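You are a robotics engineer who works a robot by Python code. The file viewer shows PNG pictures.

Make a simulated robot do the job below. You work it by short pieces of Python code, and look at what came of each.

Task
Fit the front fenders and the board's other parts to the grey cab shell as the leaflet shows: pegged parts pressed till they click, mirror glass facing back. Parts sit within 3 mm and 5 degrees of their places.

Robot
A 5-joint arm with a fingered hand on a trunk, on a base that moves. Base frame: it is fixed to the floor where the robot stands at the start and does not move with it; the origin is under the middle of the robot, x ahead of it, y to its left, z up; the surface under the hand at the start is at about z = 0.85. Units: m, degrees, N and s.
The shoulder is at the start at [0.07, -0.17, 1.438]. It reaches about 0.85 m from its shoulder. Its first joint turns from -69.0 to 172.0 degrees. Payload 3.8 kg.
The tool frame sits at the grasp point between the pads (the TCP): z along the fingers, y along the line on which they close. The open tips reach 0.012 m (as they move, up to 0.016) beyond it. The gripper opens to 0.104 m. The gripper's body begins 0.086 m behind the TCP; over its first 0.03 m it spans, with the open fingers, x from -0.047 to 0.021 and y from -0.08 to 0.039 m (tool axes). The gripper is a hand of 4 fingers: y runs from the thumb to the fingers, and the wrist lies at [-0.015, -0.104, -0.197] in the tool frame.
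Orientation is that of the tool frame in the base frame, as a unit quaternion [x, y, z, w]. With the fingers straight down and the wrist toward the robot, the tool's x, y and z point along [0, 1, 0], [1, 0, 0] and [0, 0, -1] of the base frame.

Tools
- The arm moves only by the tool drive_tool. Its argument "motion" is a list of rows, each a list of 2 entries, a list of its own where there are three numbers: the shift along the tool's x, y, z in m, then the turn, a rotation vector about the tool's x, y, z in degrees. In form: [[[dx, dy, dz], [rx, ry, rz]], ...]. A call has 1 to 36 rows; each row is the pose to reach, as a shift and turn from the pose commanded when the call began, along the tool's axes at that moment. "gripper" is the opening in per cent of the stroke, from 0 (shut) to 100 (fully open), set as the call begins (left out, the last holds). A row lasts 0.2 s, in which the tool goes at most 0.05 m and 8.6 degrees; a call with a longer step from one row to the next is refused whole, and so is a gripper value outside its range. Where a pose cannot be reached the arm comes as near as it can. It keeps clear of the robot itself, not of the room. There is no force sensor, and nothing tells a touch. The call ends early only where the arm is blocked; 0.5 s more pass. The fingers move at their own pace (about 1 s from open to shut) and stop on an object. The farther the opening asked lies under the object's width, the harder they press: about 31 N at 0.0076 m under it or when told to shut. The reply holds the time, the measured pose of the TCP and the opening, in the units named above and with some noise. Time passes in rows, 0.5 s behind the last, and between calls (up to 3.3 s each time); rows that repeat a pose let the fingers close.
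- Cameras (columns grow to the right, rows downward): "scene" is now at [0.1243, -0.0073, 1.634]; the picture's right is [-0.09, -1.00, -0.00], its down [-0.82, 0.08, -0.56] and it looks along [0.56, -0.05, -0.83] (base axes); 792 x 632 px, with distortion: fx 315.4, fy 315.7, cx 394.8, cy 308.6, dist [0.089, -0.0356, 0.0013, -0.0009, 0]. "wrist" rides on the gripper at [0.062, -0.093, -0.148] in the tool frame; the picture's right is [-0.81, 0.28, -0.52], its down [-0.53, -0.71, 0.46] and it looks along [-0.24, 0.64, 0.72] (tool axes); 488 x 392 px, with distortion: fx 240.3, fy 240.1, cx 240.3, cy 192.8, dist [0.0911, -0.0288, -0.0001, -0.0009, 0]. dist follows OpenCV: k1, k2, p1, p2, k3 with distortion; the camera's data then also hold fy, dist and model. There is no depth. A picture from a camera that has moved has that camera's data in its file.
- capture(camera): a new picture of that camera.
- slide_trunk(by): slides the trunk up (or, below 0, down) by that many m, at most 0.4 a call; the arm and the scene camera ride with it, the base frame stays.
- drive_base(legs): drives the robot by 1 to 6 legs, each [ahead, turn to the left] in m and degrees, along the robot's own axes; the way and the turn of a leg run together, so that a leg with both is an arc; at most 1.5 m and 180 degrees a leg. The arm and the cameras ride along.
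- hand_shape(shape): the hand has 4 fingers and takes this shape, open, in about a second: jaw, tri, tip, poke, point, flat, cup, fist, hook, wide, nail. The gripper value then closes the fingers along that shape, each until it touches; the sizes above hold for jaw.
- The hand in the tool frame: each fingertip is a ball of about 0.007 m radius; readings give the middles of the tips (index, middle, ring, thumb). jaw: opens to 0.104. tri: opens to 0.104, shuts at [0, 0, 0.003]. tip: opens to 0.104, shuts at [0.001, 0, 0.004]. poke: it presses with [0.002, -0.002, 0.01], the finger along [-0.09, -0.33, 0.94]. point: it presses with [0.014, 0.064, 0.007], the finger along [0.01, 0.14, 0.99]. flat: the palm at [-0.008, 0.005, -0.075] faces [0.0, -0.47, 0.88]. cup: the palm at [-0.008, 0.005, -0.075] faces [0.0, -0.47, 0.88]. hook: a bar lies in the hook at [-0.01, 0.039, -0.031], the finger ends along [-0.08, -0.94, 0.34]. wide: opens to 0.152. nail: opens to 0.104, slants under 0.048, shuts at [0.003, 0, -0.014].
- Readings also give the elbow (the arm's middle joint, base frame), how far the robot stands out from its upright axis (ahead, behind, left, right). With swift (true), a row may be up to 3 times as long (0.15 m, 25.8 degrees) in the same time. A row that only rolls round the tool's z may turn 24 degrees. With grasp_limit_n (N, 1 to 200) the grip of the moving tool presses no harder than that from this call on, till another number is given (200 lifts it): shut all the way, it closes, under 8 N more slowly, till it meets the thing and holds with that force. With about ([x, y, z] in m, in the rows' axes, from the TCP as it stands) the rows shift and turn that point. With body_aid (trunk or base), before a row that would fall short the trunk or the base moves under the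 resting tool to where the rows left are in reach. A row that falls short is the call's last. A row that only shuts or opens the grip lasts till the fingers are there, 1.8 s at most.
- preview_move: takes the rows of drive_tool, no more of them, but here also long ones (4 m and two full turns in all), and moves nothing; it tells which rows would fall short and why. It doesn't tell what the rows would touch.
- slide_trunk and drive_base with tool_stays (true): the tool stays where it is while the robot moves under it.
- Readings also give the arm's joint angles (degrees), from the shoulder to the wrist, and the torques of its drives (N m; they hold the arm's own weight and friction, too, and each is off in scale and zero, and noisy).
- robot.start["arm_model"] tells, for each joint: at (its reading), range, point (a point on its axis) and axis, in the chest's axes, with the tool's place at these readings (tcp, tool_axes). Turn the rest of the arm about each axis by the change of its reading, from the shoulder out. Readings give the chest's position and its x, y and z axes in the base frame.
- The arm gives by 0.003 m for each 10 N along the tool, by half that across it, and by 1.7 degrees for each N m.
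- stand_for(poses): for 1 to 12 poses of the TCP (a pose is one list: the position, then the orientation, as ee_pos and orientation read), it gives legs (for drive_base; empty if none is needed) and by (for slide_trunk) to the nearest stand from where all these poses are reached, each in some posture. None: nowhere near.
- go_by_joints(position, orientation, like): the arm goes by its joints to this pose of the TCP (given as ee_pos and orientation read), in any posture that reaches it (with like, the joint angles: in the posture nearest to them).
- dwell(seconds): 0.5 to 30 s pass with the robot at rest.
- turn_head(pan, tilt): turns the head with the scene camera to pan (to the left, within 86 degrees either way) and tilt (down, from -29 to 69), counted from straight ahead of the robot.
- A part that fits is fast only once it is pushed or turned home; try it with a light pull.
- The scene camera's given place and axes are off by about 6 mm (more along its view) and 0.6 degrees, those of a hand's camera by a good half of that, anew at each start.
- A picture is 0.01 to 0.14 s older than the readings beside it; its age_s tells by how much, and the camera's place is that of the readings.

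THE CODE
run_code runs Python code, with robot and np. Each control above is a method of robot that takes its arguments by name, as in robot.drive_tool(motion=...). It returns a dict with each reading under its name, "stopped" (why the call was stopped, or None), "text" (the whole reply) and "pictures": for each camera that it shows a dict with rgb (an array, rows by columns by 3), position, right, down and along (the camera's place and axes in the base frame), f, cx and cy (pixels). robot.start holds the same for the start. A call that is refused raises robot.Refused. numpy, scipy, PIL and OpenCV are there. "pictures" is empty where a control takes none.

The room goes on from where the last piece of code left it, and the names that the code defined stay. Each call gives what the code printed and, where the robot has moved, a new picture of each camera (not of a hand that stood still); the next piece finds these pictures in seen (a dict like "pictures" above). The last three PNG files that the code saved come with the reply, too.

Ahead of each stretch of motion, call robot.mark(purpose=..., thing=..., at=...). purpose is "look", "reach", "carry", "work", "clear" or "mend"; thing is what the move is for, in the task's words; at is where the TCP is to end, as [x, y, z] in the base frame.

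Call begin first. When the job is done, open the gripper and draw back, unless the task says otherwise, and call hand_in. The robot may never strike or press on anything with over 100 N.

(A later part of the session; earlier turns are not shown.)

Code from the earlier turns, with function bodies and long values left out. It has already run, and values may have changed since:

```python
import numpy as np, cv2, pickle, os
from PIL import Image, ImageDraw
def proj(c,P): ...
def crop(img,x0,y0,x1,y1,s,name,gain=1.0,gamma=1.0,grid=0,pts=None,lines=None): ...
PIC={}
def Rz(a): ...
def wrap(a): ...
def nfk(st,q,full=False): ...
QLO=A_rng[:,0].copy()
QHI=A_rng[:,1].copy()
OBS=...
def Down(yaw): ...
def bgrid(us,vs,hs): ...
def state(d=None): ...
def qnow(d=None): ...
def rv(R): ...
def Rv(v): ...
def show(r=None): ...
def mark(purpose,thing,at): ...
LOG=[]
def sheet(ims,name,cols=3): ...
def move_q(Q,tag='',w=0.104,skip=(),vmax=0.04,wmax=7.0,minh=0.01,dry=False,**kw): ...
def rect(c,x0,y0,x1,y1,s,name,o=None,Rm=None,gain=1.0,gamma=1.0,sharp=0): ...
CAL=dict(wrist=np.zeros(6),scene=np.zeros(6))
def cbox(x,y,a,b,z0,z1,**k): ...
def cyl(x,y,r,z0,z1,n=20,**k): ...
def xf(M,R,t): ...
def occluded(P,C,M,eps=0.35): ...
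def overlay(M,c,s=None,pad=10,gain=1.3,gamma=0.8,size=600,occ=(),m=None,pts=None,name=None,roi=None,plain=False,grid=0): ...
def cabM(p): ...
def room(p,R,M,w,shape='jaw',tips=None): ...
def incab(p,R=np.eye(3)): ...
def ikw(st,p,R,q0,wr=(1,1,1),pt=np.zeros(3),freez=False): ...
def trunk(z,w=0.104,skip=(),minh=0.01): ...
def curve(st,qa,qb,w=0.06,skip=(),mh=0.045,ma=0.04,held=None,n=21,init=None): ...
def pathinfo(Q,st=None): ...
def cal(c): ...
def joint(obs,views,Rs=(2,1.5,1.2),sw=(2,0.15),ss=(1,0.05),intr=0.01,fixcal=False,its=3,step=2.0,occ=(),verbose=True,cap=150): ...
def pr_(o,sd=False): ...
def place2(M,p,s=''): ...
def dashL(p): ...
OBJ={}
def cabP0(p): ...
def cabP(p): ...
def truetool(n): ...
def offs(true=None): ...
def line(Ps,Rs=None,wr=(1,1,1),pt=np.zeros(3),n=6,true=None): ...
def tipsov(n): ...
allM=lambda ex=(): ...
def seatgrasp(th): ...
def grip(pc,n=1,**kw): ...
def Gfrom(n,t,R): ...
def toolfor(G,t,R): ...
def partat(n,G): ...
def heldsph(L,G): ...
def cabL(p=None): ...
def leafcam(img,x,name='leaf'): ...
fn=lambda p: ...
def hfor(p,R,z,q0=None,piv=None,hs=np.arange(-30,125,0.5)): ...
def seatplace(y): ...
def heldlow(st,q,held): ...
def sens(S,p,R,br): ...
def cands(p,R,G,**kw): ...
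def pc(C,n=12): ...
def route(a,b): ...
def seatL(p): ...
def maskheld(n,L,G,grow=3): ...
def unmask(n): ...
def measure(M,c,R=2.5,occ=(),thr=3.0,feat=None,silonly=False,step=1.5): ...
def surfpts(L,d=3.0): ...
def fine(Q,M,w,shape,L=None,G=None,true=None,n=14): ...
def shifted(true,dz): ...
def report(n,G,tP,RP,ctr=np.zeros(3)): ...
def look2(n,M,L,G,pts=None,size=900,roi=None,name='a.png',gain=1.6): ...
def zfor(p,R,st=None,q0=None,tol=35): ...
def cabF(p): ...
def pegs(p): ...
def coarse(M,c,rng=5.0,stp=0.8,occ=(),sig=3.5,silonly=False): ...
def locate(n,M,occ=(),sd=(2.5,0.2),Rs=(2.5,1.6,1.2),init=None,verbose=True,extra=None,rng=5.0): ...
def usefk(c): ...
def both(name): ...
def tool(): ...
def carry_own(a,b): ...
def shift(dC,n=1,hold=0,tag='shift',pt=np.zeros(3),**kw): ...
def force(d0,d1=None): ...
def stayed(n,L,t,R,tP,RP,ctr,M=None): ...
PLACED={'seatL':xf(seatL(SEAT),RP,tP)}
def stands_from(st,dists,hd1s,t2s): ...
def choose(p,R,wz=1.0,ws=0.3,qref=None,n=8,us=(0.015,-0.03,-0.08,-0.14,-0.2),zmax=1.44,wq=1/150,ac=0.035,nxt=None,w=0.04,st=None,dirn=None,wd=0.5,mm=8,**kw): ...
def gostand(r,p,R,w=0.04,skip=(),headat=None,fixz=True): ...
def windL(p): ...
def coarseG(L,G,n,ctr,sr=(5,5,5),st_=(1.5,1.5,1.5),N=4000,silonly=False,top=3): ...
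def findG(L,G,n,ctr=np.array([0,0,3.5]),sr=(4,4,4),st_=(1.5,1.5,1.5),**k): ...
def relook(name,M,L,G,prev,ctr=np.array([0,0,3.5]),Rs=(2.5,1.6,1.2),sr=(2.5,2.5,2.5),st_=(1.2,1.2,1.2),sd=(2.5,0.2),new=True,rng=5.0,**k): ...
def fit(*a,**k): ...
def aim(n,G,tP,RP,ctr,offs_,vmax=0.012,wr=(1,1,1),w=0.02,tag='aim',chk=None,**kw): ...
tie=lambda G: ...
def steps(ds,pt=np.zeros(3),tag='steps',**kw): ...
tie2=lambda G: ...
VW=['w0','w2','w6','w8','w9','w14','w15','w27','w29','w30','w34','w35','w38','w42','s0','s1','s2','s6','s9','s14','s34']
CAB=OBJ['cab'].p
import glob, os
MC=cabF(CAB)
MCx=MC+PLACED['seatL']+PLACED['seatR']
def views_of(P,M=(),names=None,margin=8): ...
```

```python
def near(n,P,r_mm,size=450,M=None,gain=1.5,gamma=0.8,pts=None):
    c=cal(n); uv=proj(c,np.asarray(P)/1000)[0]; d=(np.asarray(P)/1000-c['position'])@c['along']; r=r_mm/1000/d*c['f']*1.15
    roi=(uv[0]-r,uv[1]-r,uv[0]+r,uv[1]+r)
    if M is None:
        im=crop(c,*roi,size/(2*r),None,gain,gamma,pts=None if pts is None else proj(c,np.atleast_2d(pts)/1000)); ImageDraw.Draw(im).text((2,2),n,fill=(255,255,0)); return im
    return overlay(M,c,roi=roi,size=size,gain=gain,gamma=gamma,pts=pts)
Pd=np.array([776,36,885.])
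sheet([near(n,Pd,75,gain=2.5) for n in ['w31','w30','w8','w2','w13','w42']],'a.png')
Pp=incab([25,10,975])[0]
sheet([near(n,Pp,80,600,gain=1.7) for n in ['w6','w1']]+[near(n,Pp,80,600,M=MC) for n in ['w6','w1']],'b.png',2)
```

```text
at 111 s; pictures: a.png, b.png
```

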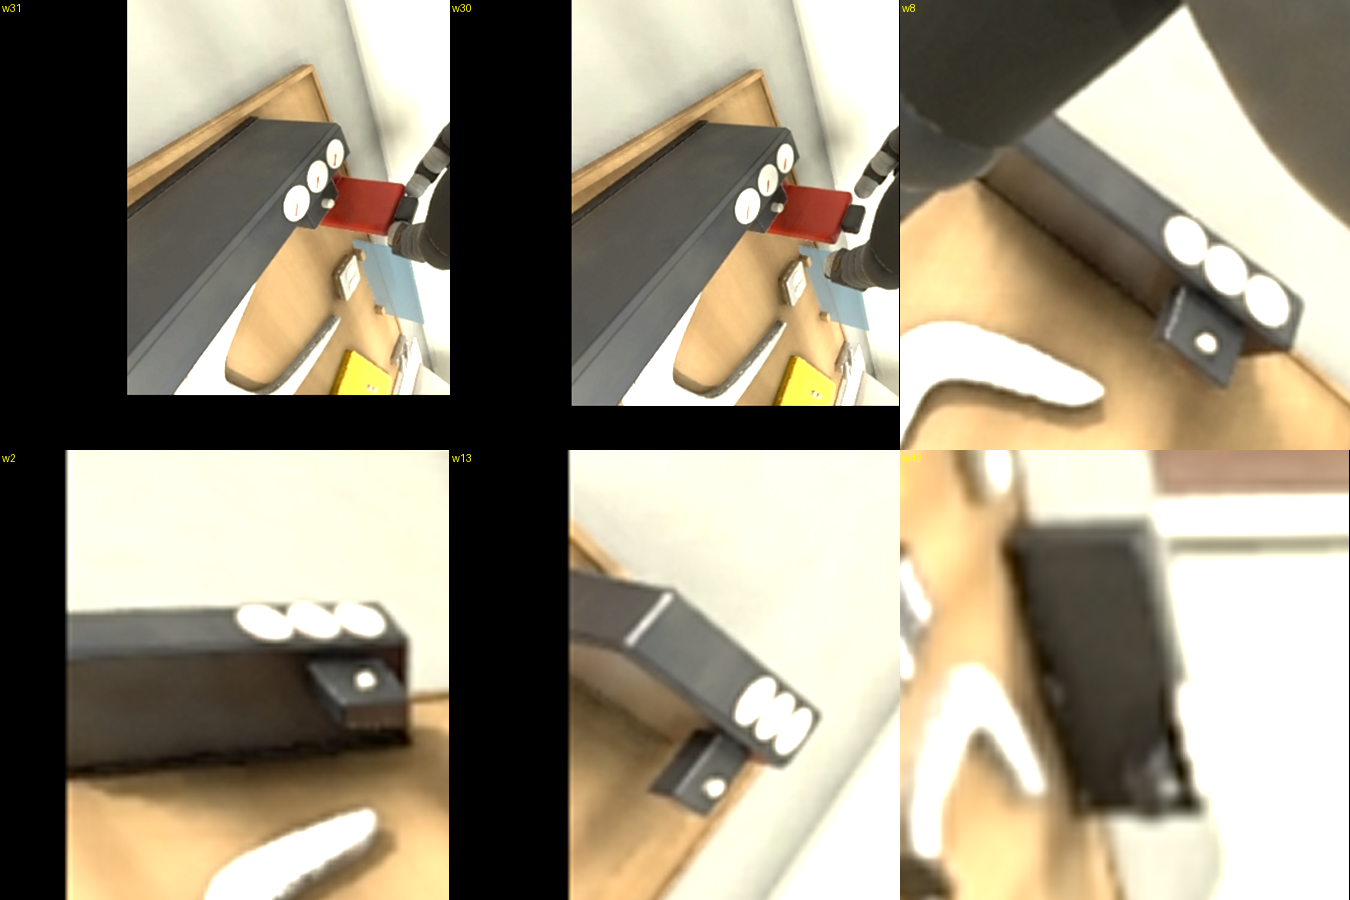

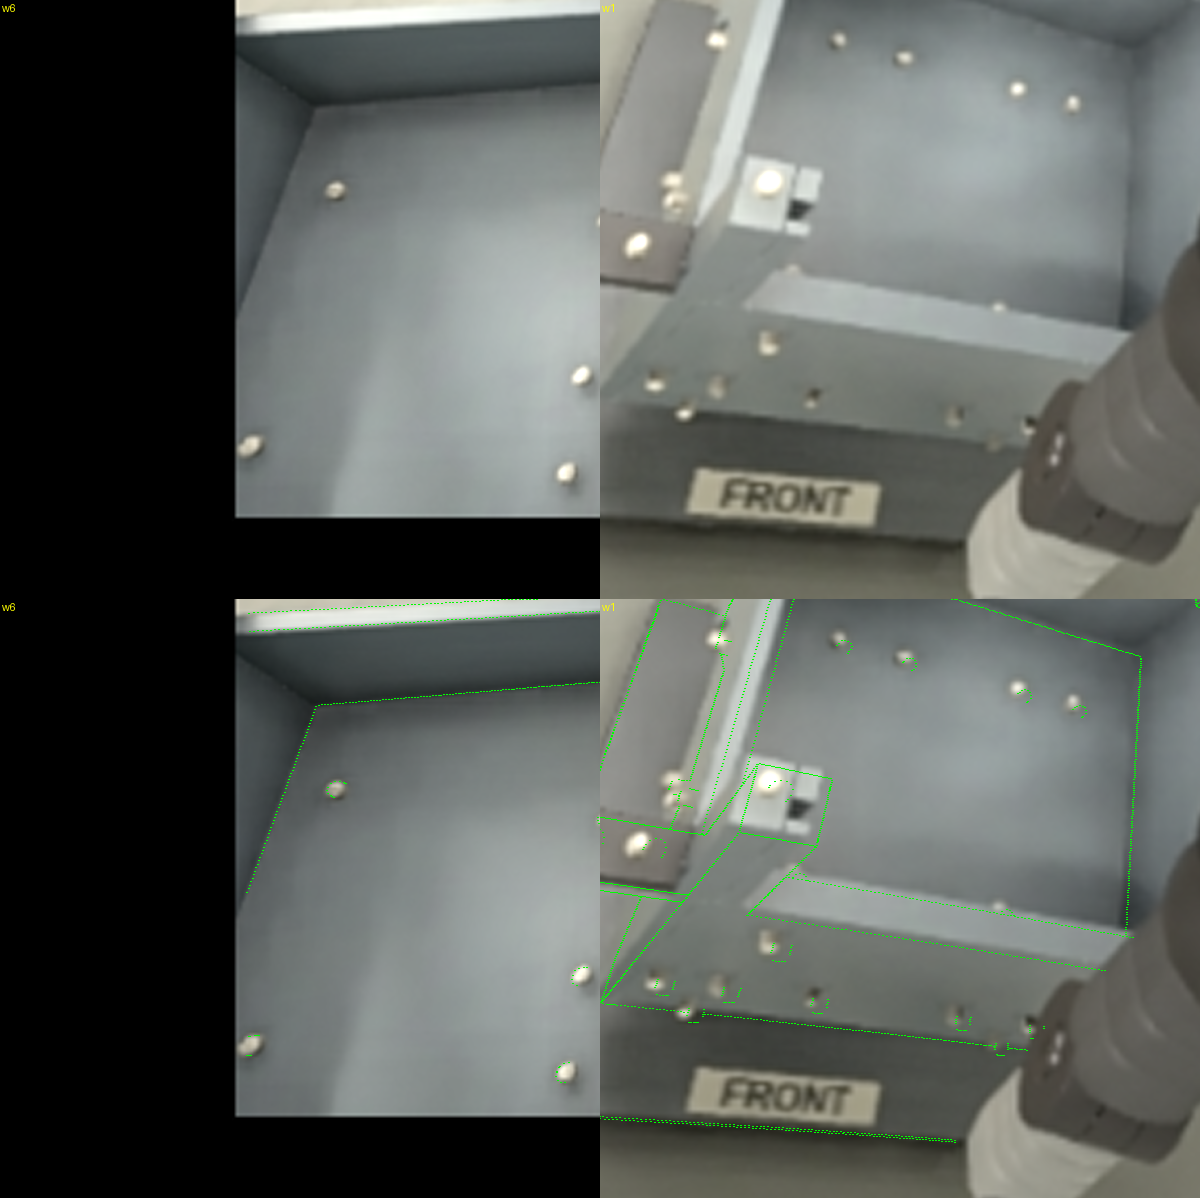

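```python
Dp=OBJ['dash'].p
Ld=dashL(Dp)+[cyl(Dp['px'],Dp['by'],2.15,Dp['b1']-0.5,Dp['b1']+4.8,n=12,rho=0.9,smooth=100)]
tD,RD=np.array([Dp['u'],Dp['v'],Dp['z']]),Rz(Dp['yaw'])
tPd,RPd=incab([25,0,CAB['zf']])
def gD(tx=0,ty=0,x=21.5,z=41.5):
    Rt=Rv([0,ty,0])@Rv([tx,0,0])@Down(90); pt=np.array([x,Dp['by'],z])-Rt@[0,0,3.0]; return (-Rt.T@pt,Rt.T)
for tx,ty in [(0,0),(0,10),(0,20),(10,10),(-10,10)]:
    G=gD(tx,ty); p,R=toolfor(G,tPd,RPd); p2,R2=toolfor(G,tD,RD)
    print(tx,ty,'z axis',R[:,2].round(2)); print('  cab',room(p*1000,R,MCx,33,'tip')); print('  dash',room(p*1000,R,xf(Ld,RPd,tPd),33,'tip'))
G=gD(0,10); p,R=toolfor(G,tPd,RPd); p2,R2=toolfor(G,tD,RD)
print('place');Cpl=choose(p,R,dirn=(0,0,1),n=6); print('pick');Cpk=choose(p2,R2,nxt=Cpl[0],ws=0.15,n=6)
```

```text
0 0 z axis [ 0.  0. -1.]
  cab {'index': -1.4, 'middle': 7.1, 'ring': 12.2, 'thumb': 27.9, 'palm': 16.4, 'wrist': 54.8, 'cam': 63.9}
  dash {'index': 4.5, 'middle': 13.6, 'ring': 26.8, 'thumb': 3.6, 'palm': 59.8, 'wrist': 93.5, 'cam': 126.1}
0 10 z axis [-0.17  0.   -0.98]
  cab {'index': -1.4, 'middle': 5.1, 'ring': 7.3, 'thumb': 29.4, 'palm': 19.6, 'wrist': 44.7, 'cam': 69.2}
  dash {'index': 4.5, 'middle': 13.8, 'ring': 26.8, 'thumb': 4.9, 'palm': 62.3, 'wrist': 96.2, 'cam': 130.9}
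0 20 z axis [-0.34  0.   -0.94]
  cab {'index': -1.4, 'middle': 2.3, 'ring': 2.1, 'thumb': 29.5, 'palm': 4.4, 'wrist': 25.2, 'cam': 77.8}
  dash {'index': 4.5, 'middle': 14.4, 'ring': 26.6, 'thumb': 5.0, 'palm': 65.2, 'wrist': 99.1, 'cam': 133.5}
10 10 z axis [-0.17  0.18 -0.97]
  cab {'index': 1.5, 'middle': 12.0, 'ring': 14.5, 'thumb': 28.7, 'palm': 25.0, 'wrist': 32.4, 'cam': 52.0}
  dash {'index': 4.9, 'middle': 13.7, 'ring': 26.8, 'thumb': 4.2, 'palm': 65.1, 'wrist': 84.3, 'cam': 115.9}
-10 10 z axis [-0.17 -0.17 -0.97]
  cab {'index': -4.9, 'middle': -1.4, 'ring': 0.1, 'thumb': 30.2, 'palm': 19.0, 'wrist': 50.3, 'cam': 88.7}
  dash {'index': 3.8, 'middle': 13.9, 'ring': 25.4, 'thumb': 4.9, 'palm': 58.5, 'wrist': 103.9, 'cam': 142.5}
place
  u 0.011 v -0.82 h  58 z 1.241 q [-34. 133. 117.   9. 117.] sens [ 0.2 -3.   1.2] arm 0.072 cost 3.32 [[0.0, 5.31]]
  u -0.030 v -0.84 h  58 z 1.190 q [-31. 136. 107.  22. 121.] sens [-0.2 -2.6  0.7] arm 0.072 cost 3.64 [[0.0, -29.13], [-0.04, 0.0], [0.0, 34.44]]
  u 0.011 v -0.82 h  60 z 1.287 q [-40. 127. 117.   4. 112.] sens [ 0.2 -3.2  1.9] arm 0.072 cost 3.67 [[0.0, 7.81]]
  u -0.080 v -0.84 h  58 z 1.155 q [-31. 136.  95.  34. 121.] sens [-0.6 -2.3  0.5] arm 0.072 cost 3.80 [[0.0, -41.35], [-0.09, 0.0], [0.0, 46.66]]
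  u 0.015 v -0.80 h  55 z 1.239 q [-33. 133. 120.   9. 116.] sens [ 0.2 -3.1  1.2] arm 0.072 cost 3.83 [[0.0, 27.48], [0.02, 0.0], [0.0, -24.67]]
  u 0.015 v -0.84 h  58 z 1.188 q [-28. 138. 116.  15. 124.] sens [ 0.3 -2.8  0.7] arm 0.072 cost 3.92 [[0.0, 51.12], [-0.02, 0.0], [0.0, -45.81]]
pick
  u 0.015 v -0.32 h  60 z 1.257 q [ 58.  29.  28. -53.  41.] sens [-1.2 -1.8  0.5] arm 0.112 cost 5.15 [[0.0, 37.34], [0.5, 0.0], [0.0, -29.53]]
  u 0.015 v -0.28 h  55 z 1.294 q [ 56.  25.  25. -48.  39.] sens [-1.1 -1.6  0.6] arm 0.112 cost 5.27 [[0.0, 37.37], [0.54, 0.0], [0.0, -34.57]]
  u 0.015 v -0.28 h  52 z 1.226 q [ 56.  24.  39. -62.  37.] sens [-0.4 -1.3  0.2] arm 0.078 cost 5.35 [[0.0, 37.37], [0.54, 0.0], [0.0, -37.07]]
  u 0.015 v -0.24 h  48 z 1.272 q [ 54.  20.  35. -55.  35.] sens [-0.4 -1.2  0.3] arm 0.111 cost 5.40 [[0.0, 37.4], [0.58, 0.0], [0.0, -42.09]]
  u 0.015 v -0.36 h  65 z 1.174 q [ 62.  33.  34. -65.  41.] sens [-1.2 -1.9  0.1] arm 0.067 cost 5.48 [[0.0, 37.3], [0.46, 0.0], [0.0, -24.49]]
  u 0.015 v -0.36 h  65 z 1.149 q [ 63.  33.  37. -68.  40.] sens [-1.1 -1.8 -0.1] arm 0.048 cost 5.48 [[0.0, 37.3], [0.46, 0.0], [0.0, -24.49]]
at 111 s; pictures: none, as the robot has not moved
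```

```python
print(QLO,QHI)
GG=bgrid((0.015,-0.03,-0.08,-0.14,-0.2),np.arange(-0.84,0.5,0.04),np.arange(-60,150,2.5))
for tx,ty in [(4,0),(4,8),(4,16)]:
    G=gD(tx,ty,22,42.5); p,R=toolfor(G,tPd,RPd); print(tx,ty,room(p*1000,R,MCx,23,'tip'))
    C=cands(p,R,GG,w=0.03,ac=0.035,mm=8); C=C[C[:,3]<1.38]; C=C[np.argsort(np.linalg.norm(C[:,9:12],axis=1))]; print(len(C)); pc(C,4); print(' q2<80'); pc(C[C[:,5]<80],4)
    print(' v>-0.6'); pc(C[C[:,1]>-0.6],4)
```

```text
[ -66.  -23.    2. -115. -172.] [170. 147. 144. 115. 172.]
4 0 {'index': 3.2, 'middle': 10.8, 'ring': 15.9, 'thumb': 28.4, 'palm': 19.5, 'wrist': 49.2, 'cam': 57.6}
581
  u 0.01 v -0.28 h  10 z 0.889 q [ -6. 139.  70.  98.  94.] sens [-1.2 -0.8 -1.1] arm 0.047
  u 0.01 v -0.24 h   8 z 0.901 q [-11. 138.  64. 102.  89.] sens [-1.4 -0.5 -1.1] arm 0.047
  u -0.03 v -0.32 h  15 z 0.899 q [ -8. 139.  69.  95.  96.] sens [-1.4 -0.8 -1.1] arm 0.050
  u 0.01 v -0.24 h   5 z 0.939 q [-13. 138.  71.  96.  86.] sens [-1.5 -0.6 -0.9] arm 0.061
 q2<80
 v>-0.6
  u 0.01 v -0.28 h  10 z 0.889 q [ -6. 139.  70.  98.  94.] sens [-1.2 -0.8 -1.1] arm 0.047
  u 0.01 v -0.24 h   8 z 0.901 q [-11. 138.  64. 102.  89.] sens [-1.4 -0.5 -1.1] arm 0.047
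  u -0.03 v -0.32 h  15 z 0.899 q [ -8. 139.  69.  95.  96.] sens [-1.4 -0.8 -1.1] arm 0.050
  u 0.01 v -0.24 h   5 z 0.939 q [-13. 138.  71.  96.  86.] sens [-1.5 -0.6 -0.9] arm 0.061
4 8 {'index': 3.2, 'middle': 9.3, 'ring': 12.1, 'thumb': 29.7, 'palm': 24.2, 'wrist': 45.0, 'cam': 61.7}
547
  u 0.01 v -0.24 h   8 z 0.935 q [-16. 137.  65. 104.  90.] sens [-1.5 -0.5 -0.9] arm 0.047
  u 0.01 v -0.28 h  10 z 0.923 q [-11. 138.  71. 100.  96.] sens [-1.3 -0.8 -1. ] arm 0.046
  u 0.01 v -0.36 h  18 z 0.885 q [ -1. 139.  78.  96. 108.] sens [-1.  -1.1 -1.2] arm 0.037
  u -0.03 v -0.36 h  20 z 0.895 q [ -8. 138.  69.  98. 106.] sens [-1.2 -0.9 -1.1] arm 0.037
 q2<80
 v>-0.6
  u 0.01 v -0.24 h   8 z 0.935 q [-16. 137.  65. 104.  90.] sens [-1.5 -0.5 -0.9] arm 0.047
  u 0.01 v -0.28 h  10 z 0.923 q [-11. 138.  71. 100.  96.] sens [-1.3 -0.8 -1. ] arm 0.046
  u 0.01 v -0.36 h  18 z 0.885 q [ -1. 139.  78.  96. 108.] sens [-1.  -1.1 -1.2] arm 0.037
  u -0.03 v -0.36 h  20 z 0.895 q [ -8. 138.  69.  98. 106.] sens [-1.2 -0.9 -1.1] arm 0.037
4 16 {'index': 3.1, 'middle': 7.2, 'ring': 7.9, 'thumb': 29.6, 'palm': 11.6, 'wrist': 30.6, 'cam': 67.8}
529
  u 0.01 v -0.32 h  15 z 0.918 q [ -9. 136.  73. 102. 106.] sens [-1.2 -0.9 -1. ] arm 0.037
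  u 0.01 v -0.24 h   8 z 0.975 q [-22. 136.  65. 105.  91.] sens [-1.6 -0.6 -0.8] arm 0.051
  u 0.01 v -0.28 h  10 z 0.961 q [-17. 136.  72. 101.  97.] sens [-1.5 -0.8 -0.9] arm 0.050
  u 0.01 v -0.36 h  18 z 0.919 q [ -5. 136.  79.  97. 110.] sens [-1.1 -1.1 -1.1] arm 0.039
 q2<80
  u -0.20 v -0.48 h  72 z 1.378 q [-57.  77.  27.  86.  74.] sens [ 24.4  -7.1 -11.6] arm 0.060
 v>-0.6
  u 0.01 v -0.32 h  15 z 0.918 q [ -9. 136.  73. 102. 106.] sens [-1.2 -0.9 -1. ] arm 0.037
  u 0.01 v -0.24 h   8 z 0.975 q [-22. 136.  65. 105.  91.] sens [-1.6 -0.6 -0.8] arm 0.051
  u 0.01 v -0.28 h  10 z 0.961 q [-17. 136.  72. 101.  97.] sens [-1.5 -0.8 -0.9] arm 0.050
  u 0.01 v -0.36 h  18 z 0.919 q [ -5. 136.  79.  97. 110.] sens [-1.1 -1.1 -1.1] arm 0.039
at 111 s; pictures: none, as the robot has not moved
```

```python
print([(round(d['t']),qnow(d).round(0).tolist()) for d in LOG if qnow(d)[1]>80][:30])
src='''
def routecost(A,B):
    d=B[None,:,:2]-A[:,None,:2]; L=np.linalg.norm(d,axis=-1); hd=np.degrees(np.arctan2(d[...,1],d[...,0])); ha=A[:,None,2]; hb=B[None,:,2]
    c=np.minimum(np.abs(wrap(hd-ha))+np.abs(wrap(hb-hd)),np.abs(wrap(hd+180-ha))+np.abs(wrap(hb-hd-180)))/90*0.7+L+0.25
    dh=np.abs(wrap(hb-ha)); return np.where(L<0.012,dh/90*0.7+0.08*(dh>0.3),c)
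def plan(stages,st=None,q=None,us=(0.015,-0.04,-0.1),vs=np.arange(-0.84,0.41,0.04),hs=np.arange(-40,126,2.5),wq=1/170,wz=1.2,keep=1500,show_=True,ac=0.04):
    """stages: list of dict(poses=[(p,R,cost,label)],ws=,zmax=,zmin=); best chain of stands"""
    st=state() if st is None else st; q=qnow() if q is None else q
    GG=np.r_[bgrid(us,vs,hs),np.c_[np.full(len(hs),st[0]),np.full(len(hs),st[1]),hs]]
    prev=np.r_[st,q][None]; acc=np.zeros(1); back=[]; Cs=[]
    for s in stages:
        C=[]
        for k,(p,R,c0,lab) in enumerate(s['poses']):
            c=cands(p,R,GG,w=s.get('w',0.04),ac=s.get('ac',ac),mm=s.get('mm',8),hc=s.get('hc',-0.02)); c=c[(c[:,3]<s.get('zmax',1.44))&(c[:,3]>s.get('zmin',0.88))]
            if 'filt' in s: c=c[s['filt'](c)]
            nc=c0+s.get('ws',0.3)*np.linalg.norm(c[:,9:12],axis=1)+s.get('wsz',0.08)/(np.abs(c[:,11])+0.1)+(s['extra'](c) if 'extra' in s else 0); C.append(np.c_[c,np.full(len(c),k),nc])
        C=np.concatenate(C); assert len(C),'no stand'
        if len(C)>keep*3: C=C[np.argsort(C[:,15]+0.3*np.random.default_rng(0).random(len(C)))[:keep*3]]
        T=acc[:,None]+routecost(prev,C)+wz*np.abs(prev[:,None,3]-C[None,:,3])+wq*np.sqrt(np.maximum(0,(prev[:,4:9]**2).sum(1)[:,None]+(C[:,4:9]**2).sum(1)[None]-2*prev[:,4:9]@C[:,4:9].T))
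        b=T.argmin(0); acc=T.min(0)+C[:,15]; k=np.argsort(acc)[:keep*2]; C=C[k]; acc=acc[k]; back.append(b[k]); Cs.append(C); prev=C
    i=0; out=[]
    for C,b in zip(Cs[::-1],back[::-1]): out.append(C[i]); i=b[i]
    out=out[::-1]
    if show_:
        print('cost %.2f'%acc[0]); a=st
        for r,s in zip(out,stages): print('  %-14s u %.3f v %.2f h %3.0f z %.3f q'%(s['poses'][int(r[14])][3],*r[:4]),r[4:9].round(0),'sens',r[9:12].round(1),'arm %.3f'%r[13],np.round(route(a,r[:3])[0],2).tolist()); a=r
    return out
'''
open('/workdir/lib21.py','w').write(src); exec(src)
import time; t0=time.time()
for ty in (0,8):
    G=gD(4,ty,22,42.5); p,R=toolfor(G,tPd,RPd); p2,R2=toolfor(G,tD,RD)
    wh=[(np.array([0.5,-0.015,0.865]),Down(y),0,'wheel %d'%y) for y in (0,30,60)]
    S=plan([dict(poses=[(p2,R2,0,'pick')],ws=0.15,zmax=1.33),dict(poses=[(p,R,0,'place')],ws=0.4,zmax=1.33),dict(poses=wh,ws=0.15)])
print(time.time()-t0)
```

```text
[(0, [-53.0, 135.0, 88.0, 2.0, 135.0]), (2, [-53.0, 135.0, 88.0, 2.0, 135.0]), (11, [-53.0, 135.0, 88.0, 2.0, 135.0]), (13, [-53.0, 135.0, 88.0, 2.0, 135.0]), (15, [-53.0, 135.0, 88.0, 2.0, 135.0]), (17, [-58.0, 121.0, 66.0, -10.0, 113.0]), (19, [-57.0, 116.0, 39.0, 32.0, 77.0]), (22, [-53.0, 116.0, 48.0, 80.0, 97.0]), (23, [-53.0, 116.0, 48.0, 80.0, 97.0]), (26, [-53.0, 116.0, 48.0, 80.0, 97.0]), (27, [-53.0, 116.0, 48.0, 80.0, 97.0])]
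cost 7.17
  pick           u 0.015 v -0.28 h  68 z 1.290 q [ 41.  38.  43. -60.  46.] sens [-0.7 -1.6  0.6] arm 0.108 [[0.0, 37.37], [0.54, 0.0], [0.0, -22.07]]
  place          u -0.100 v -0.36 h  18 z 1.211 q [-38. 127.  86.  55.  74.] sens [-2.7 -1.2  0.8] arm 0.071 [[0.0, -32.68], [-0.14, 0.0], [0.0, -17.32]]
  wheel 60       u -0.100 v -0.36 h  65 z 1.180 q [-56. 138.  94.  -8. 142.] sens [-0.4 -0.6  1.2] arm 0.086 [[0.0, 47.5]]
cost 7.12
  pick           u 0.015 v -0.28 h  60 z 1.298 q [ 45.  31.  40. -52.  45.] sens [-0.4 -1.4  0.5] arm 0.106 [[0.0, 37.37], [0.54, 0.0], [0.0, -29.57]]
  place          u 0.015 v -0.28 h   5 z 1.255 q [-44. 130.  93.  58.  68.] sens [-2.5 -1.   0.9] arm 0.067 [[0.0, -55.0]]
  wheel 60       u 0.015 v -0.28 h  62 z 1.208 q [-55. 135. 123. -35. 137.] sens [ 0.3 -0.6  1.6] arm 0.086 [[0.0, 57.5]]
4.467993974685669
at 111 s; pictures: none, as the robot has not moved
```

```python
Gd0=gD(4,8,22,42.5); pk,Rk=toolfor(Gd0,tD,RD)
mark('reach','dashboard',pk)
z,qg=gostand(S[0],pk,Rk,w=0.03)
trunk(z,w=0.03); both('43'); show()
locate('s43',allM(('cab',))+MC,sd=(1.5,0.2),rng=0)
sheet([overlay(allM(('cab',)),'s43',size=900,gain=1.4),overlay(allM(('cab',)),'w43',size=700,roi=(0,0,488,392),gain=1.4)],'a.png',2)
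```

```text
{'hand': 0.043, 'arm': 0.058, 'umax': 0.015, 'end': array([ 0.015 , -0.28  , 60.    ,  1.4576])}
base None [ 0.019  -0.2757 59.7382  1.4577]
z for it (np.float64(1.3082949810645241), array([ 43.7457,  30.3257,  40.5027, -51.8429,  45.3883]), np.float64(-0.5110812529501731))
trunk None [ 0.0198 -0.2773 59.7786  1.3066]
t 119.5 stop None | st [ 0.0198 -0.2773 59.7786  1.3066] q [ -3.2  18.5 131.4 -67.8 -39.4] 
  tcp [0.508  0.0131 0.997 ] y [-0.0827  0.9945  0.0649] z [ 0.7617  0.1051 -0.6394] w 0.0243 tip
s43 n 1628 mad 0.24 true-cam [ 0.8  0.2 -0.8] [0.05 0.   0.01] true-ee [-302.2 -205.6  347.8] true-fk [-302.5 -204.9  348.3]
at 120 s; pictures: scene, wrist, a.png
```

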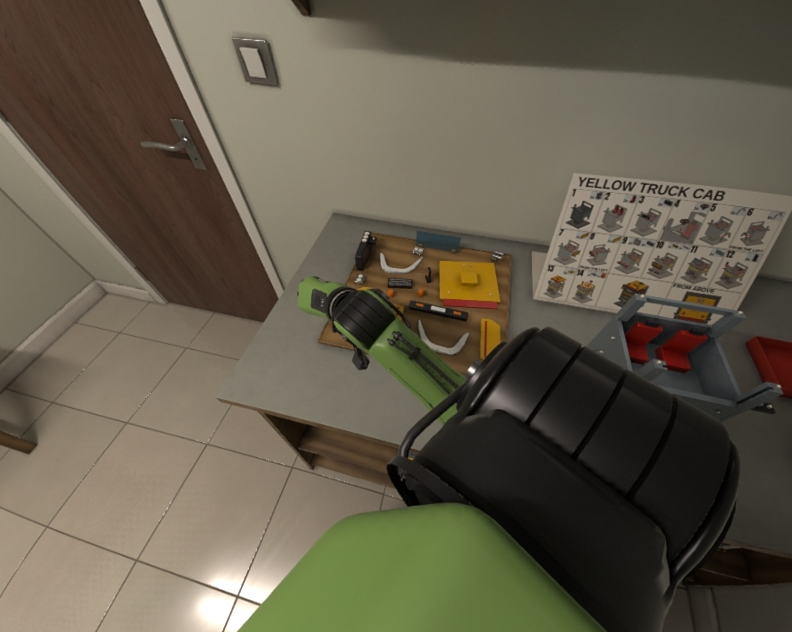

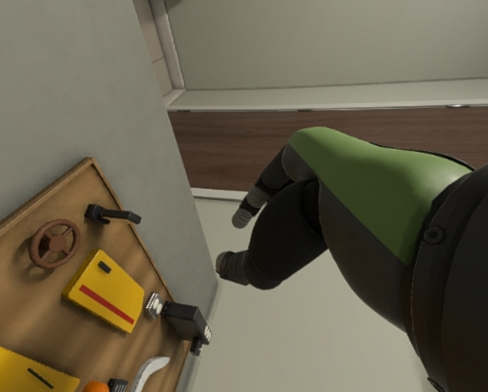

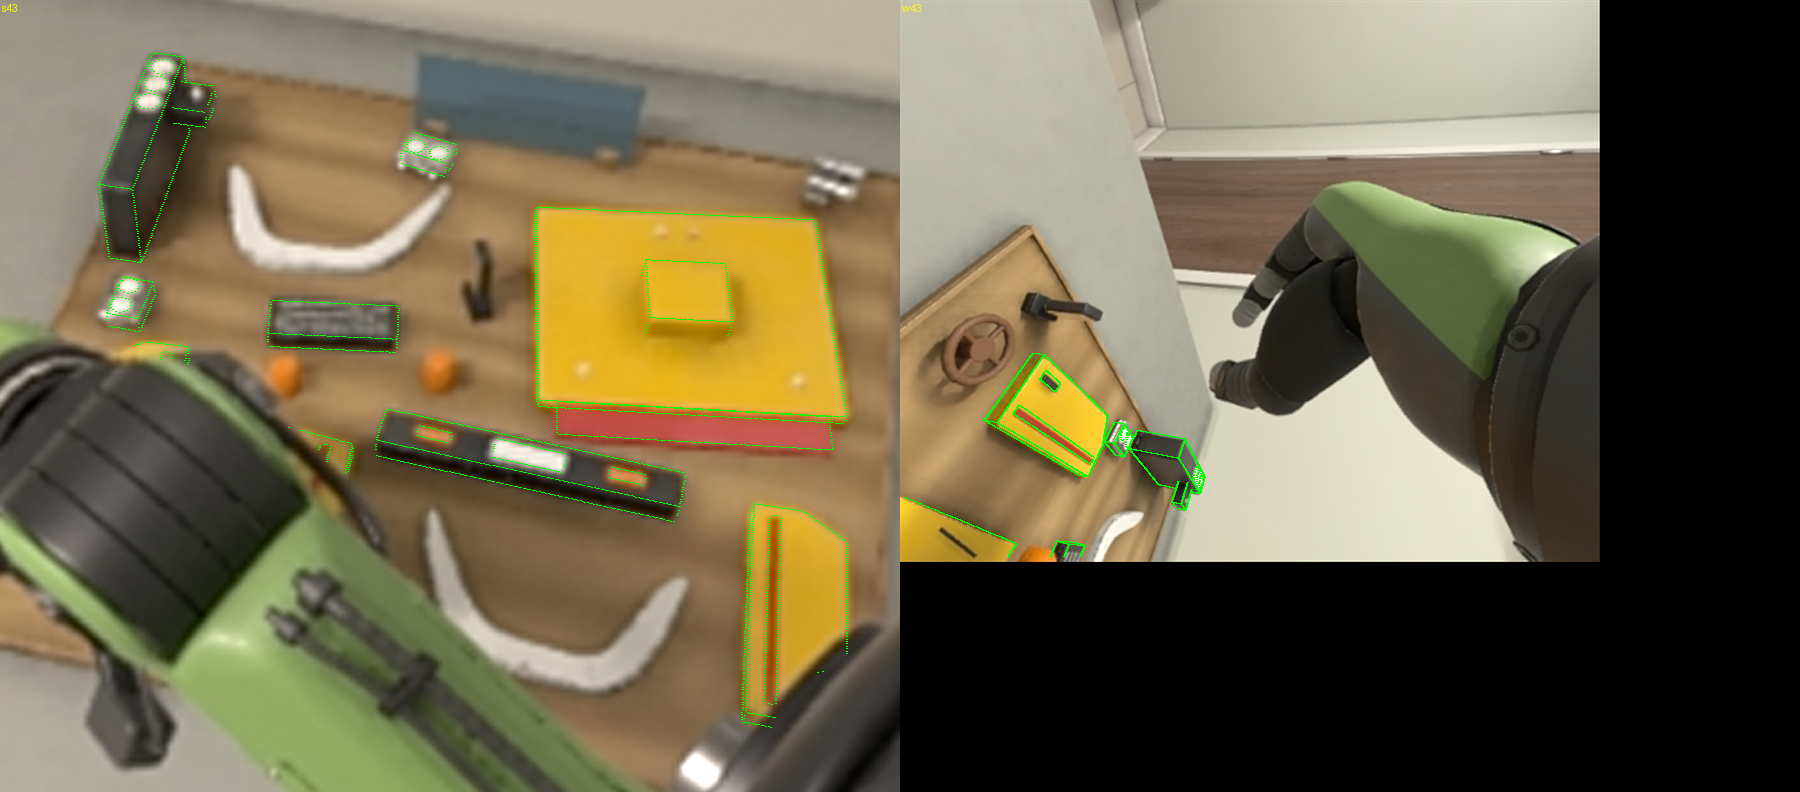

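```python
src='''
def qat(p,R,q0,st=None,wr=(1,1,1),pt=np.zeros(3)):
    st=state() if st is None else st; q=ikw(st,p,R,q0,wr,pt); return q,rv(R.T@nfk(st,q)[1])
def reachpath(p,R,q0,back,w=0.05,held=None,skip=(),mh=0.035,wr=(1,1,1),init=None,pt=np.zeros(3)):
    """flowing joint path from here over the points p+back[i] (m); q0: the posture at p"""
    st=state(); qs=[]; q=np.array(q0,float)
    for b in back[::-1]: q,e=qat(p+np.array(b),R,q,st,wr,pt); qs.append(q)
    qs=qs[::-1]; print('lean left at the end',qat(p+np.array(back[-1]),R,qs[-1],st,wr,pt)[1].round(1))
    Q=curve(st,qnow(),qs[0],w,skip=skip,mh=mh,held=held,init=init)[3::4]
    for a,b in zip(qs[:-1],qs[1:]): Q+=[a+(b-a)*t for t in (0.5,1)]
    pathinfo(Q); return Q
'''
open('/workdir/lib22.py','w').write(src); exec(src)
Q=reachpath(pk,Rk,qg,[(0,0,0.065),(0,0,0.028)],w=0.045)
MB=allM(('cab',)); fine(Q,MB,45,'tip',n=40)
move_q(Q,'to dash',w=0.045,skip=('parts',),gripper=42); both('44')
locate('w44',allM(('cab',)))
overlay(allM(('cab',)),'w44',size=1200,roi=(0,0,488,392),gain=1.5,name='a.png');
```

```text
lean left at the end [-0.4 -0.6  0.4]
path len 0.324 direct 0.275 via [0.64 0.03 0.99] [0.74 0.03 1.  ] [0.81 0.01 0.96]
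room {'index': 15.5, 'middle': 43.8, 'ring': 52.8, 'thumb': 11.1, 'palm': 91.8, 'wrist': 118.2, 'cam': 152.1}
17 rows {'hand': 0.063, 'at': 0.99, 'arm': 0.052, 'self': 0.077, 'qm': 12.6} every row is in reach
t 123.5 stop None | st [ 0.0201 -0.277  59.7786  1.3066] q [ 43.3  31.1  46.9 -58.2  45.5] 
  tcp [0.8105 0.0155 0.9248] y [0.9971 0.0244 0.0721] z [ 0.0682  0.1315 -0.989 ] w 0.0424 tip
w44 n 576 mad 0.43 true-cam [-1.  -0.9 -0.3] [-0.11  0.17 -0.1 ] true-ee [-1.8 -1.6 -1.2] true-fk [-1.  -0.9 -0.3]
at 123 s; pictures: scene, wrist, a.png
```

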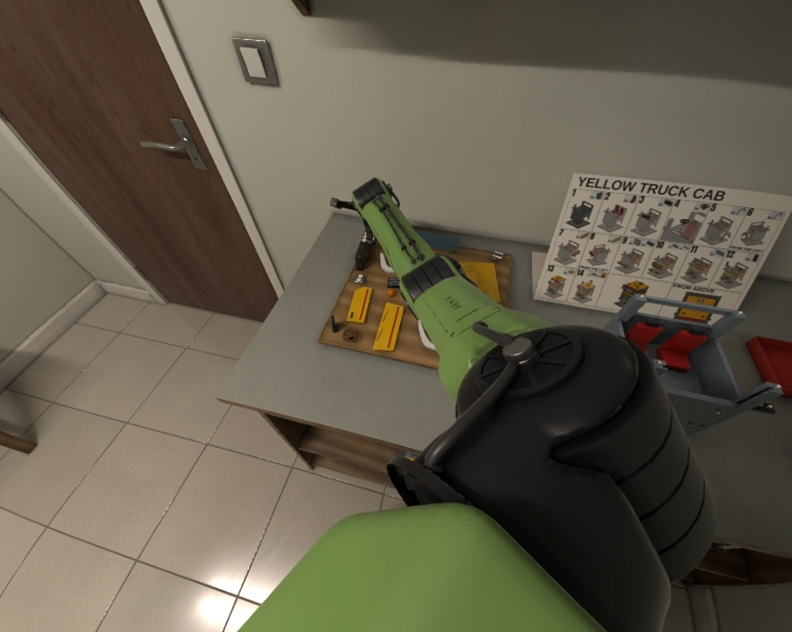

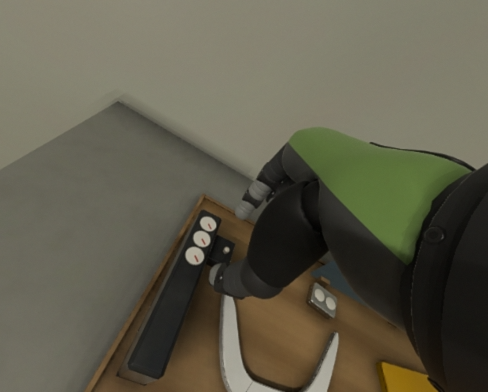

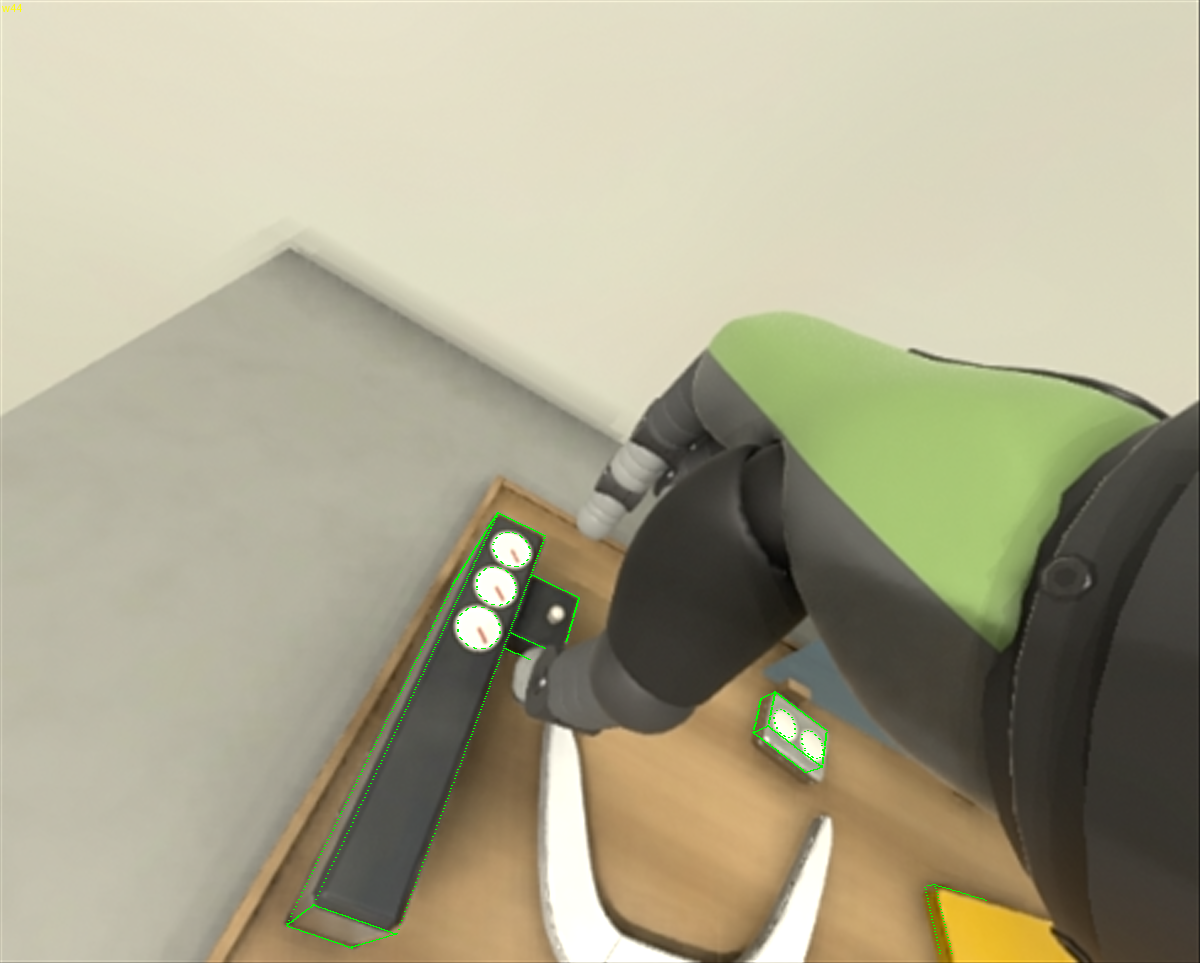

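```python
locate('w43',allM(('cab',)))
def dashL2(p): return dashL(p)+[cyl(p['px'],p['by'],2.15,p['b1']-0.5,p['b1']+4.8,n=12,rho=0.9,smooth=100)]
o=OBJ['dash']; o.fn=lambda p:place2(dashL2(p),p); print(o.sig,o.skip)
la=OBJ['lamps']; print(la.sig)
for k,v in dict(H=21.5,ly=1.0,u1=838.5,v2=17.0).items(): la.p[k]=la.p0[k]=v
VW+=['w43','w44','s43']
joint(list(OBJ.values()),VW,verbose=False)
pr_(o,True); pr_(la,True); print(CAL)
Pd=np.array([776,30,890.])
sheet([near('w44',Pd,62,700,gain=2.6),near('w44',Pd,62,700,M=o.M(),gain=2.6)],'a.png',2)
sheet([near(n,Pd,70,500,M=o.M(),gain=2.6) for n in ('w30','w43','w8')],'b.png',3)
```

```text
w43 n 681 mad 0.32 true-cam [-1.4  0.   1.2] [0.14 0.04 0.03] true-ee [-1.2 -0.6  0.6] true-fk [-1.4  0.   1.2]
{'u': 4, 'v': 4, 'yaw': 3, 'z': 0.2, 'T': 1.5, 'L': 1.5, 'H': 1.5, 'bl': 1.5, 'by': 1.5, 'bw': 1.5, 'b0': 1.5, 'b1': 1.5, 'dy': 1.5, 'dd': 1.5, 'dr': 1.5, 'px': 1.5} set()
{'u1': 4, 'v1': 4, 'yaw1': 3, 'u2': 4, 'v2': 4, 'yaw2': 3, 'z': 0.2, 'L': 1.5, 'H': 1.5, 't': 1.5, 'lx': 1.5, 'ly': 1.5, 'lr': 1.5, 'lz': 1.5}
dash u=776.6(0.6) v=36.0(0.6) yaw=-87.6(0.1) z=851.5(0.1) T=19.2(0.1) L=111.3(0.2) H=54.9(0.1) bl=20.2(0.1) by=32.3(0.1) bw=23.4(0.2) b0=35.6(0.3) b1=47.0(0.2) dy=28.5(0.1) dd=15.1(0.1) dr=6.5(0.0) px=22.9(0.1)
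lamps u1=840.0(0.6) v1=-113.6(0.6) yaw1=80.0(0.4) u2=685.6(0.6) v2=19.0(0.6) yaw2=-0.2(0.7) z=852.0(0.1) L=29.7(0.3) H=20.3(0.2) t=10.0(0.2) lx=7.2(0.1) ly=2.4(0.1) lr=5.6(0.0) lz=1.0(0.1)
{'wrist': array([ 0.0948,  1.0479,  0.2777,  0.3238,  0.3157, -0.0818,  0.0001, -0.0012, -0.0015, -0.0015]), 'scene': array([ 5.775 ,  8.0694, 10.8084, -0.4625,  0.2268,  0.4969, -0.0003, -0.0005, -0.0009,  0.0031])}
at 123 s; pictures: a.png, b.png
```

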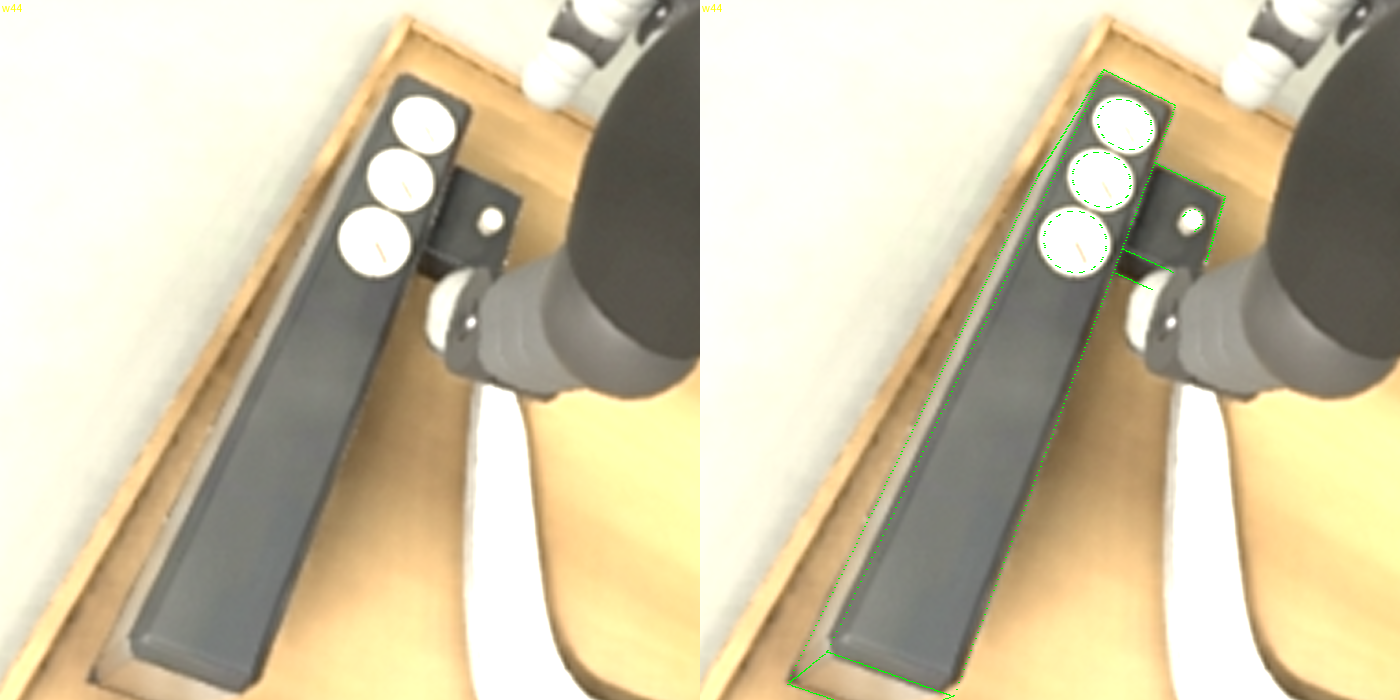

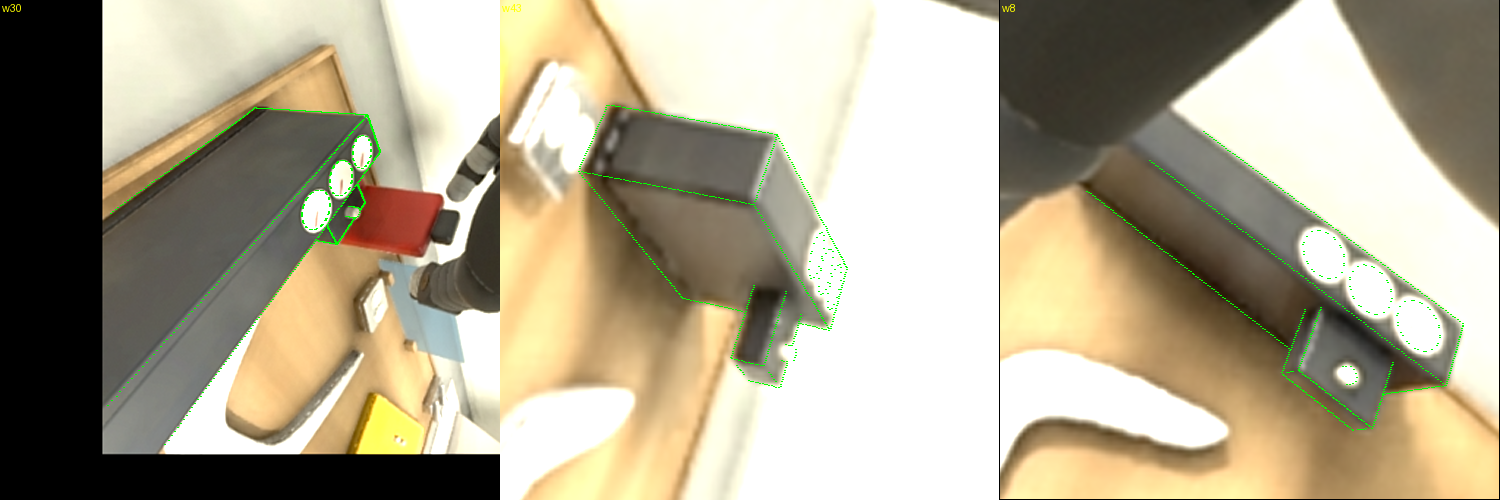

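```python
Dp=o.p; Ld=dashL2(Dp); tD,RD=np.array([Dp['u'],Dp['v'],Dp['z']]),Rz(Dp['yaw'])
ims=[]
for n,sx in (('w30',-1),('w31',-1),('w44',-1),('w8',1),('w43',1),('w2',1)):
    Rm=RD@np.array([[0,1,0],[0,0,1],[1,0,0.]]).T
    im=rect(cal(n),-0.06,-0.004,0.06,0.016,10000,None,o=(tD+RD@[sx*Dp['T']/2,0,0])/1000,Rm=Rm,gain=3,gamma=0.8); d=ImageDraw.Draw(im)
    for y in (-24.3,40.2): d.line([((y+60)*10,0),((y+60)*10,25)],fill=(255,0,0))
    d.text((2,2),n,fill=(255,255,0)); ims.append(im)
sheet(ims,'a.png',1)
```

```text
at 123 s; pictures: a.png
```

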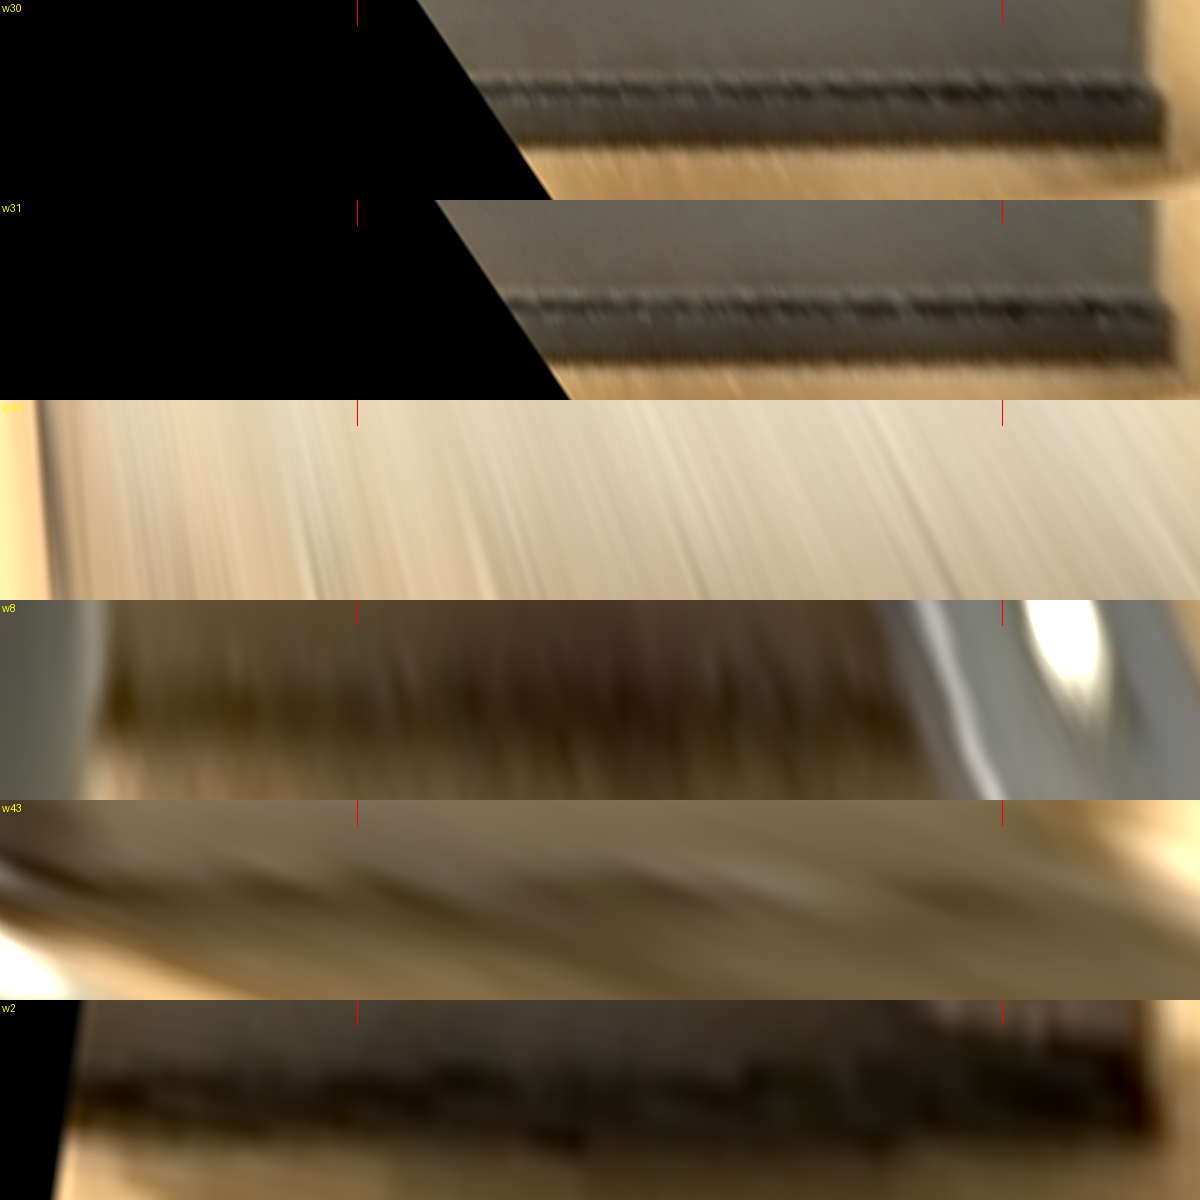

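```python
def dashL2(p):
    M=dashL(p); M[0]=cbox(0,0,p['T'],p['L'],5.9,p['H'],rho=1.5)
    return [cbox(0,0,p['T'],p['L'],0,6,rho=0.1)]+M+[cyl(p['px'],p['by'],2.15,p['b1']-0.5,p['b1']+4.8,n=12,rho=0.9,smooth=100)]
o.fn=lambda p:place2(dashL2(p),p); p0=dict(o.p); p0.update(z=852.2,H=54.2,b0=35,b1=46.3)
pf=fit(o.fn,p0,{k:1 for k in p0 if k!='z'},['w44','w43','w30','w8','w2','s43'],Rs=(2,1.5,1.2))
o.p=dict(pf); o.p0=dict(pf); Dp=o.p; Ld=dashL2(Dp); tD,RD=np.array([Dp['u'],Dp['v'],Dp['z']]),Rz(Dp['yaw'])
Gd0=gD(4,8,21.5,41.3); pk,Rk=toolfor(Gd0,tD,RD); tr=truetool('w44')
print((pk-tr[0])*1000,rv(tr[1].T@Rk), (tipsov('w44')-tD)@RD)
Q=line([pk+[0,0,0.012],pk],[Rk,Rk],true=tr,n=3); fine(Q,allM(('cab',)),42,'tip',true=tr,n=8)
move_q(Q,'down',w=0.04,skip=('parts',),vmax=0.012,minh=0.005); both('45'); locate('w45',allM(('cab',)),init=carry_own('w44','w45'),rng=3)
print((tipsov('w45')-tD)@RD); print(rv(truetool('w45')[1].T@Rk))
near('w45',Pd,70,800,M=o.M(),gain=2.2,pts=tipsov('w45')).save('a.png')
```

```text
u=776.75(0.04) v=35.97(0.02) yaw=-87.50(0.03) T=19.24(0.05) L=111.49(0.08) H=54.38(0.04) bl=19.95(0.12) by=32.12(0.10) bw=23.45(0.16) b0=34.89(0.23) b1=46.21(0.12) dy=28.25(0.07) dd=15.02(0.06) dr=6.62(0.04) px=23.04(0.14)
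   w44:n439/0.37 w43:n187/0.52 w30:n373/0.12 w8:n252/0.32 w2:n215/0.35 s43:n131/0.48
[  0.3348   1.3121 -27.1658] [ 0.2964  0.63   -0.4794] [[ 23.0178  61.3626  69.3654]
 [ 37.0247  23.9619 117.708 ]
 [ 54.4898  19.9089 122.019 ]
 [ 22.5444   2.7503  66.0008]]
orientation left over (tool axes) [ 0.09  0.12 -0.08]
room {'index': 5.4, 'middle': 13.9, 'ring': 27.6, 'thumb': 4.3, 'palm': 63.5, 'wrist': 91.7, 'cam': 124.7}
4 rows {'hand': 0.035, 'at': 0.99, 'arm': 0.106, 'self': 0.204, 'qm': 38.3} every row is in reach
t 124.7 stop None | st [ 0.0202 -0.277  59.7786  1.3066] q [ 44.   30.2  40.5 -51.9  45.3] 
  tcp [0.8098 0.0165 0.8981] y [0.9969 0.0357 0.0708] z [ 0.0649  0.145  -0.9873] w 0.0424 tip
w45 n 565 mad 0.41 true-cam [-0.7 -1.2 -0.7] [ 0.   -0.19  0.07] true-ee [-0.7 -0.9 -1.7] true-fk [-0.7 -1.2 -0.7]
[[21.1731 61.3142 42.1852]
 [36.2964 24.0705 90.3122]
 [53.8674 20.2377 94.3877]
 [21.3995  2.7024 38.788 ]]
[ 0.2284 -0.1829  0.1895]
at 125 s; pictures: scene, wrist, a.png
```

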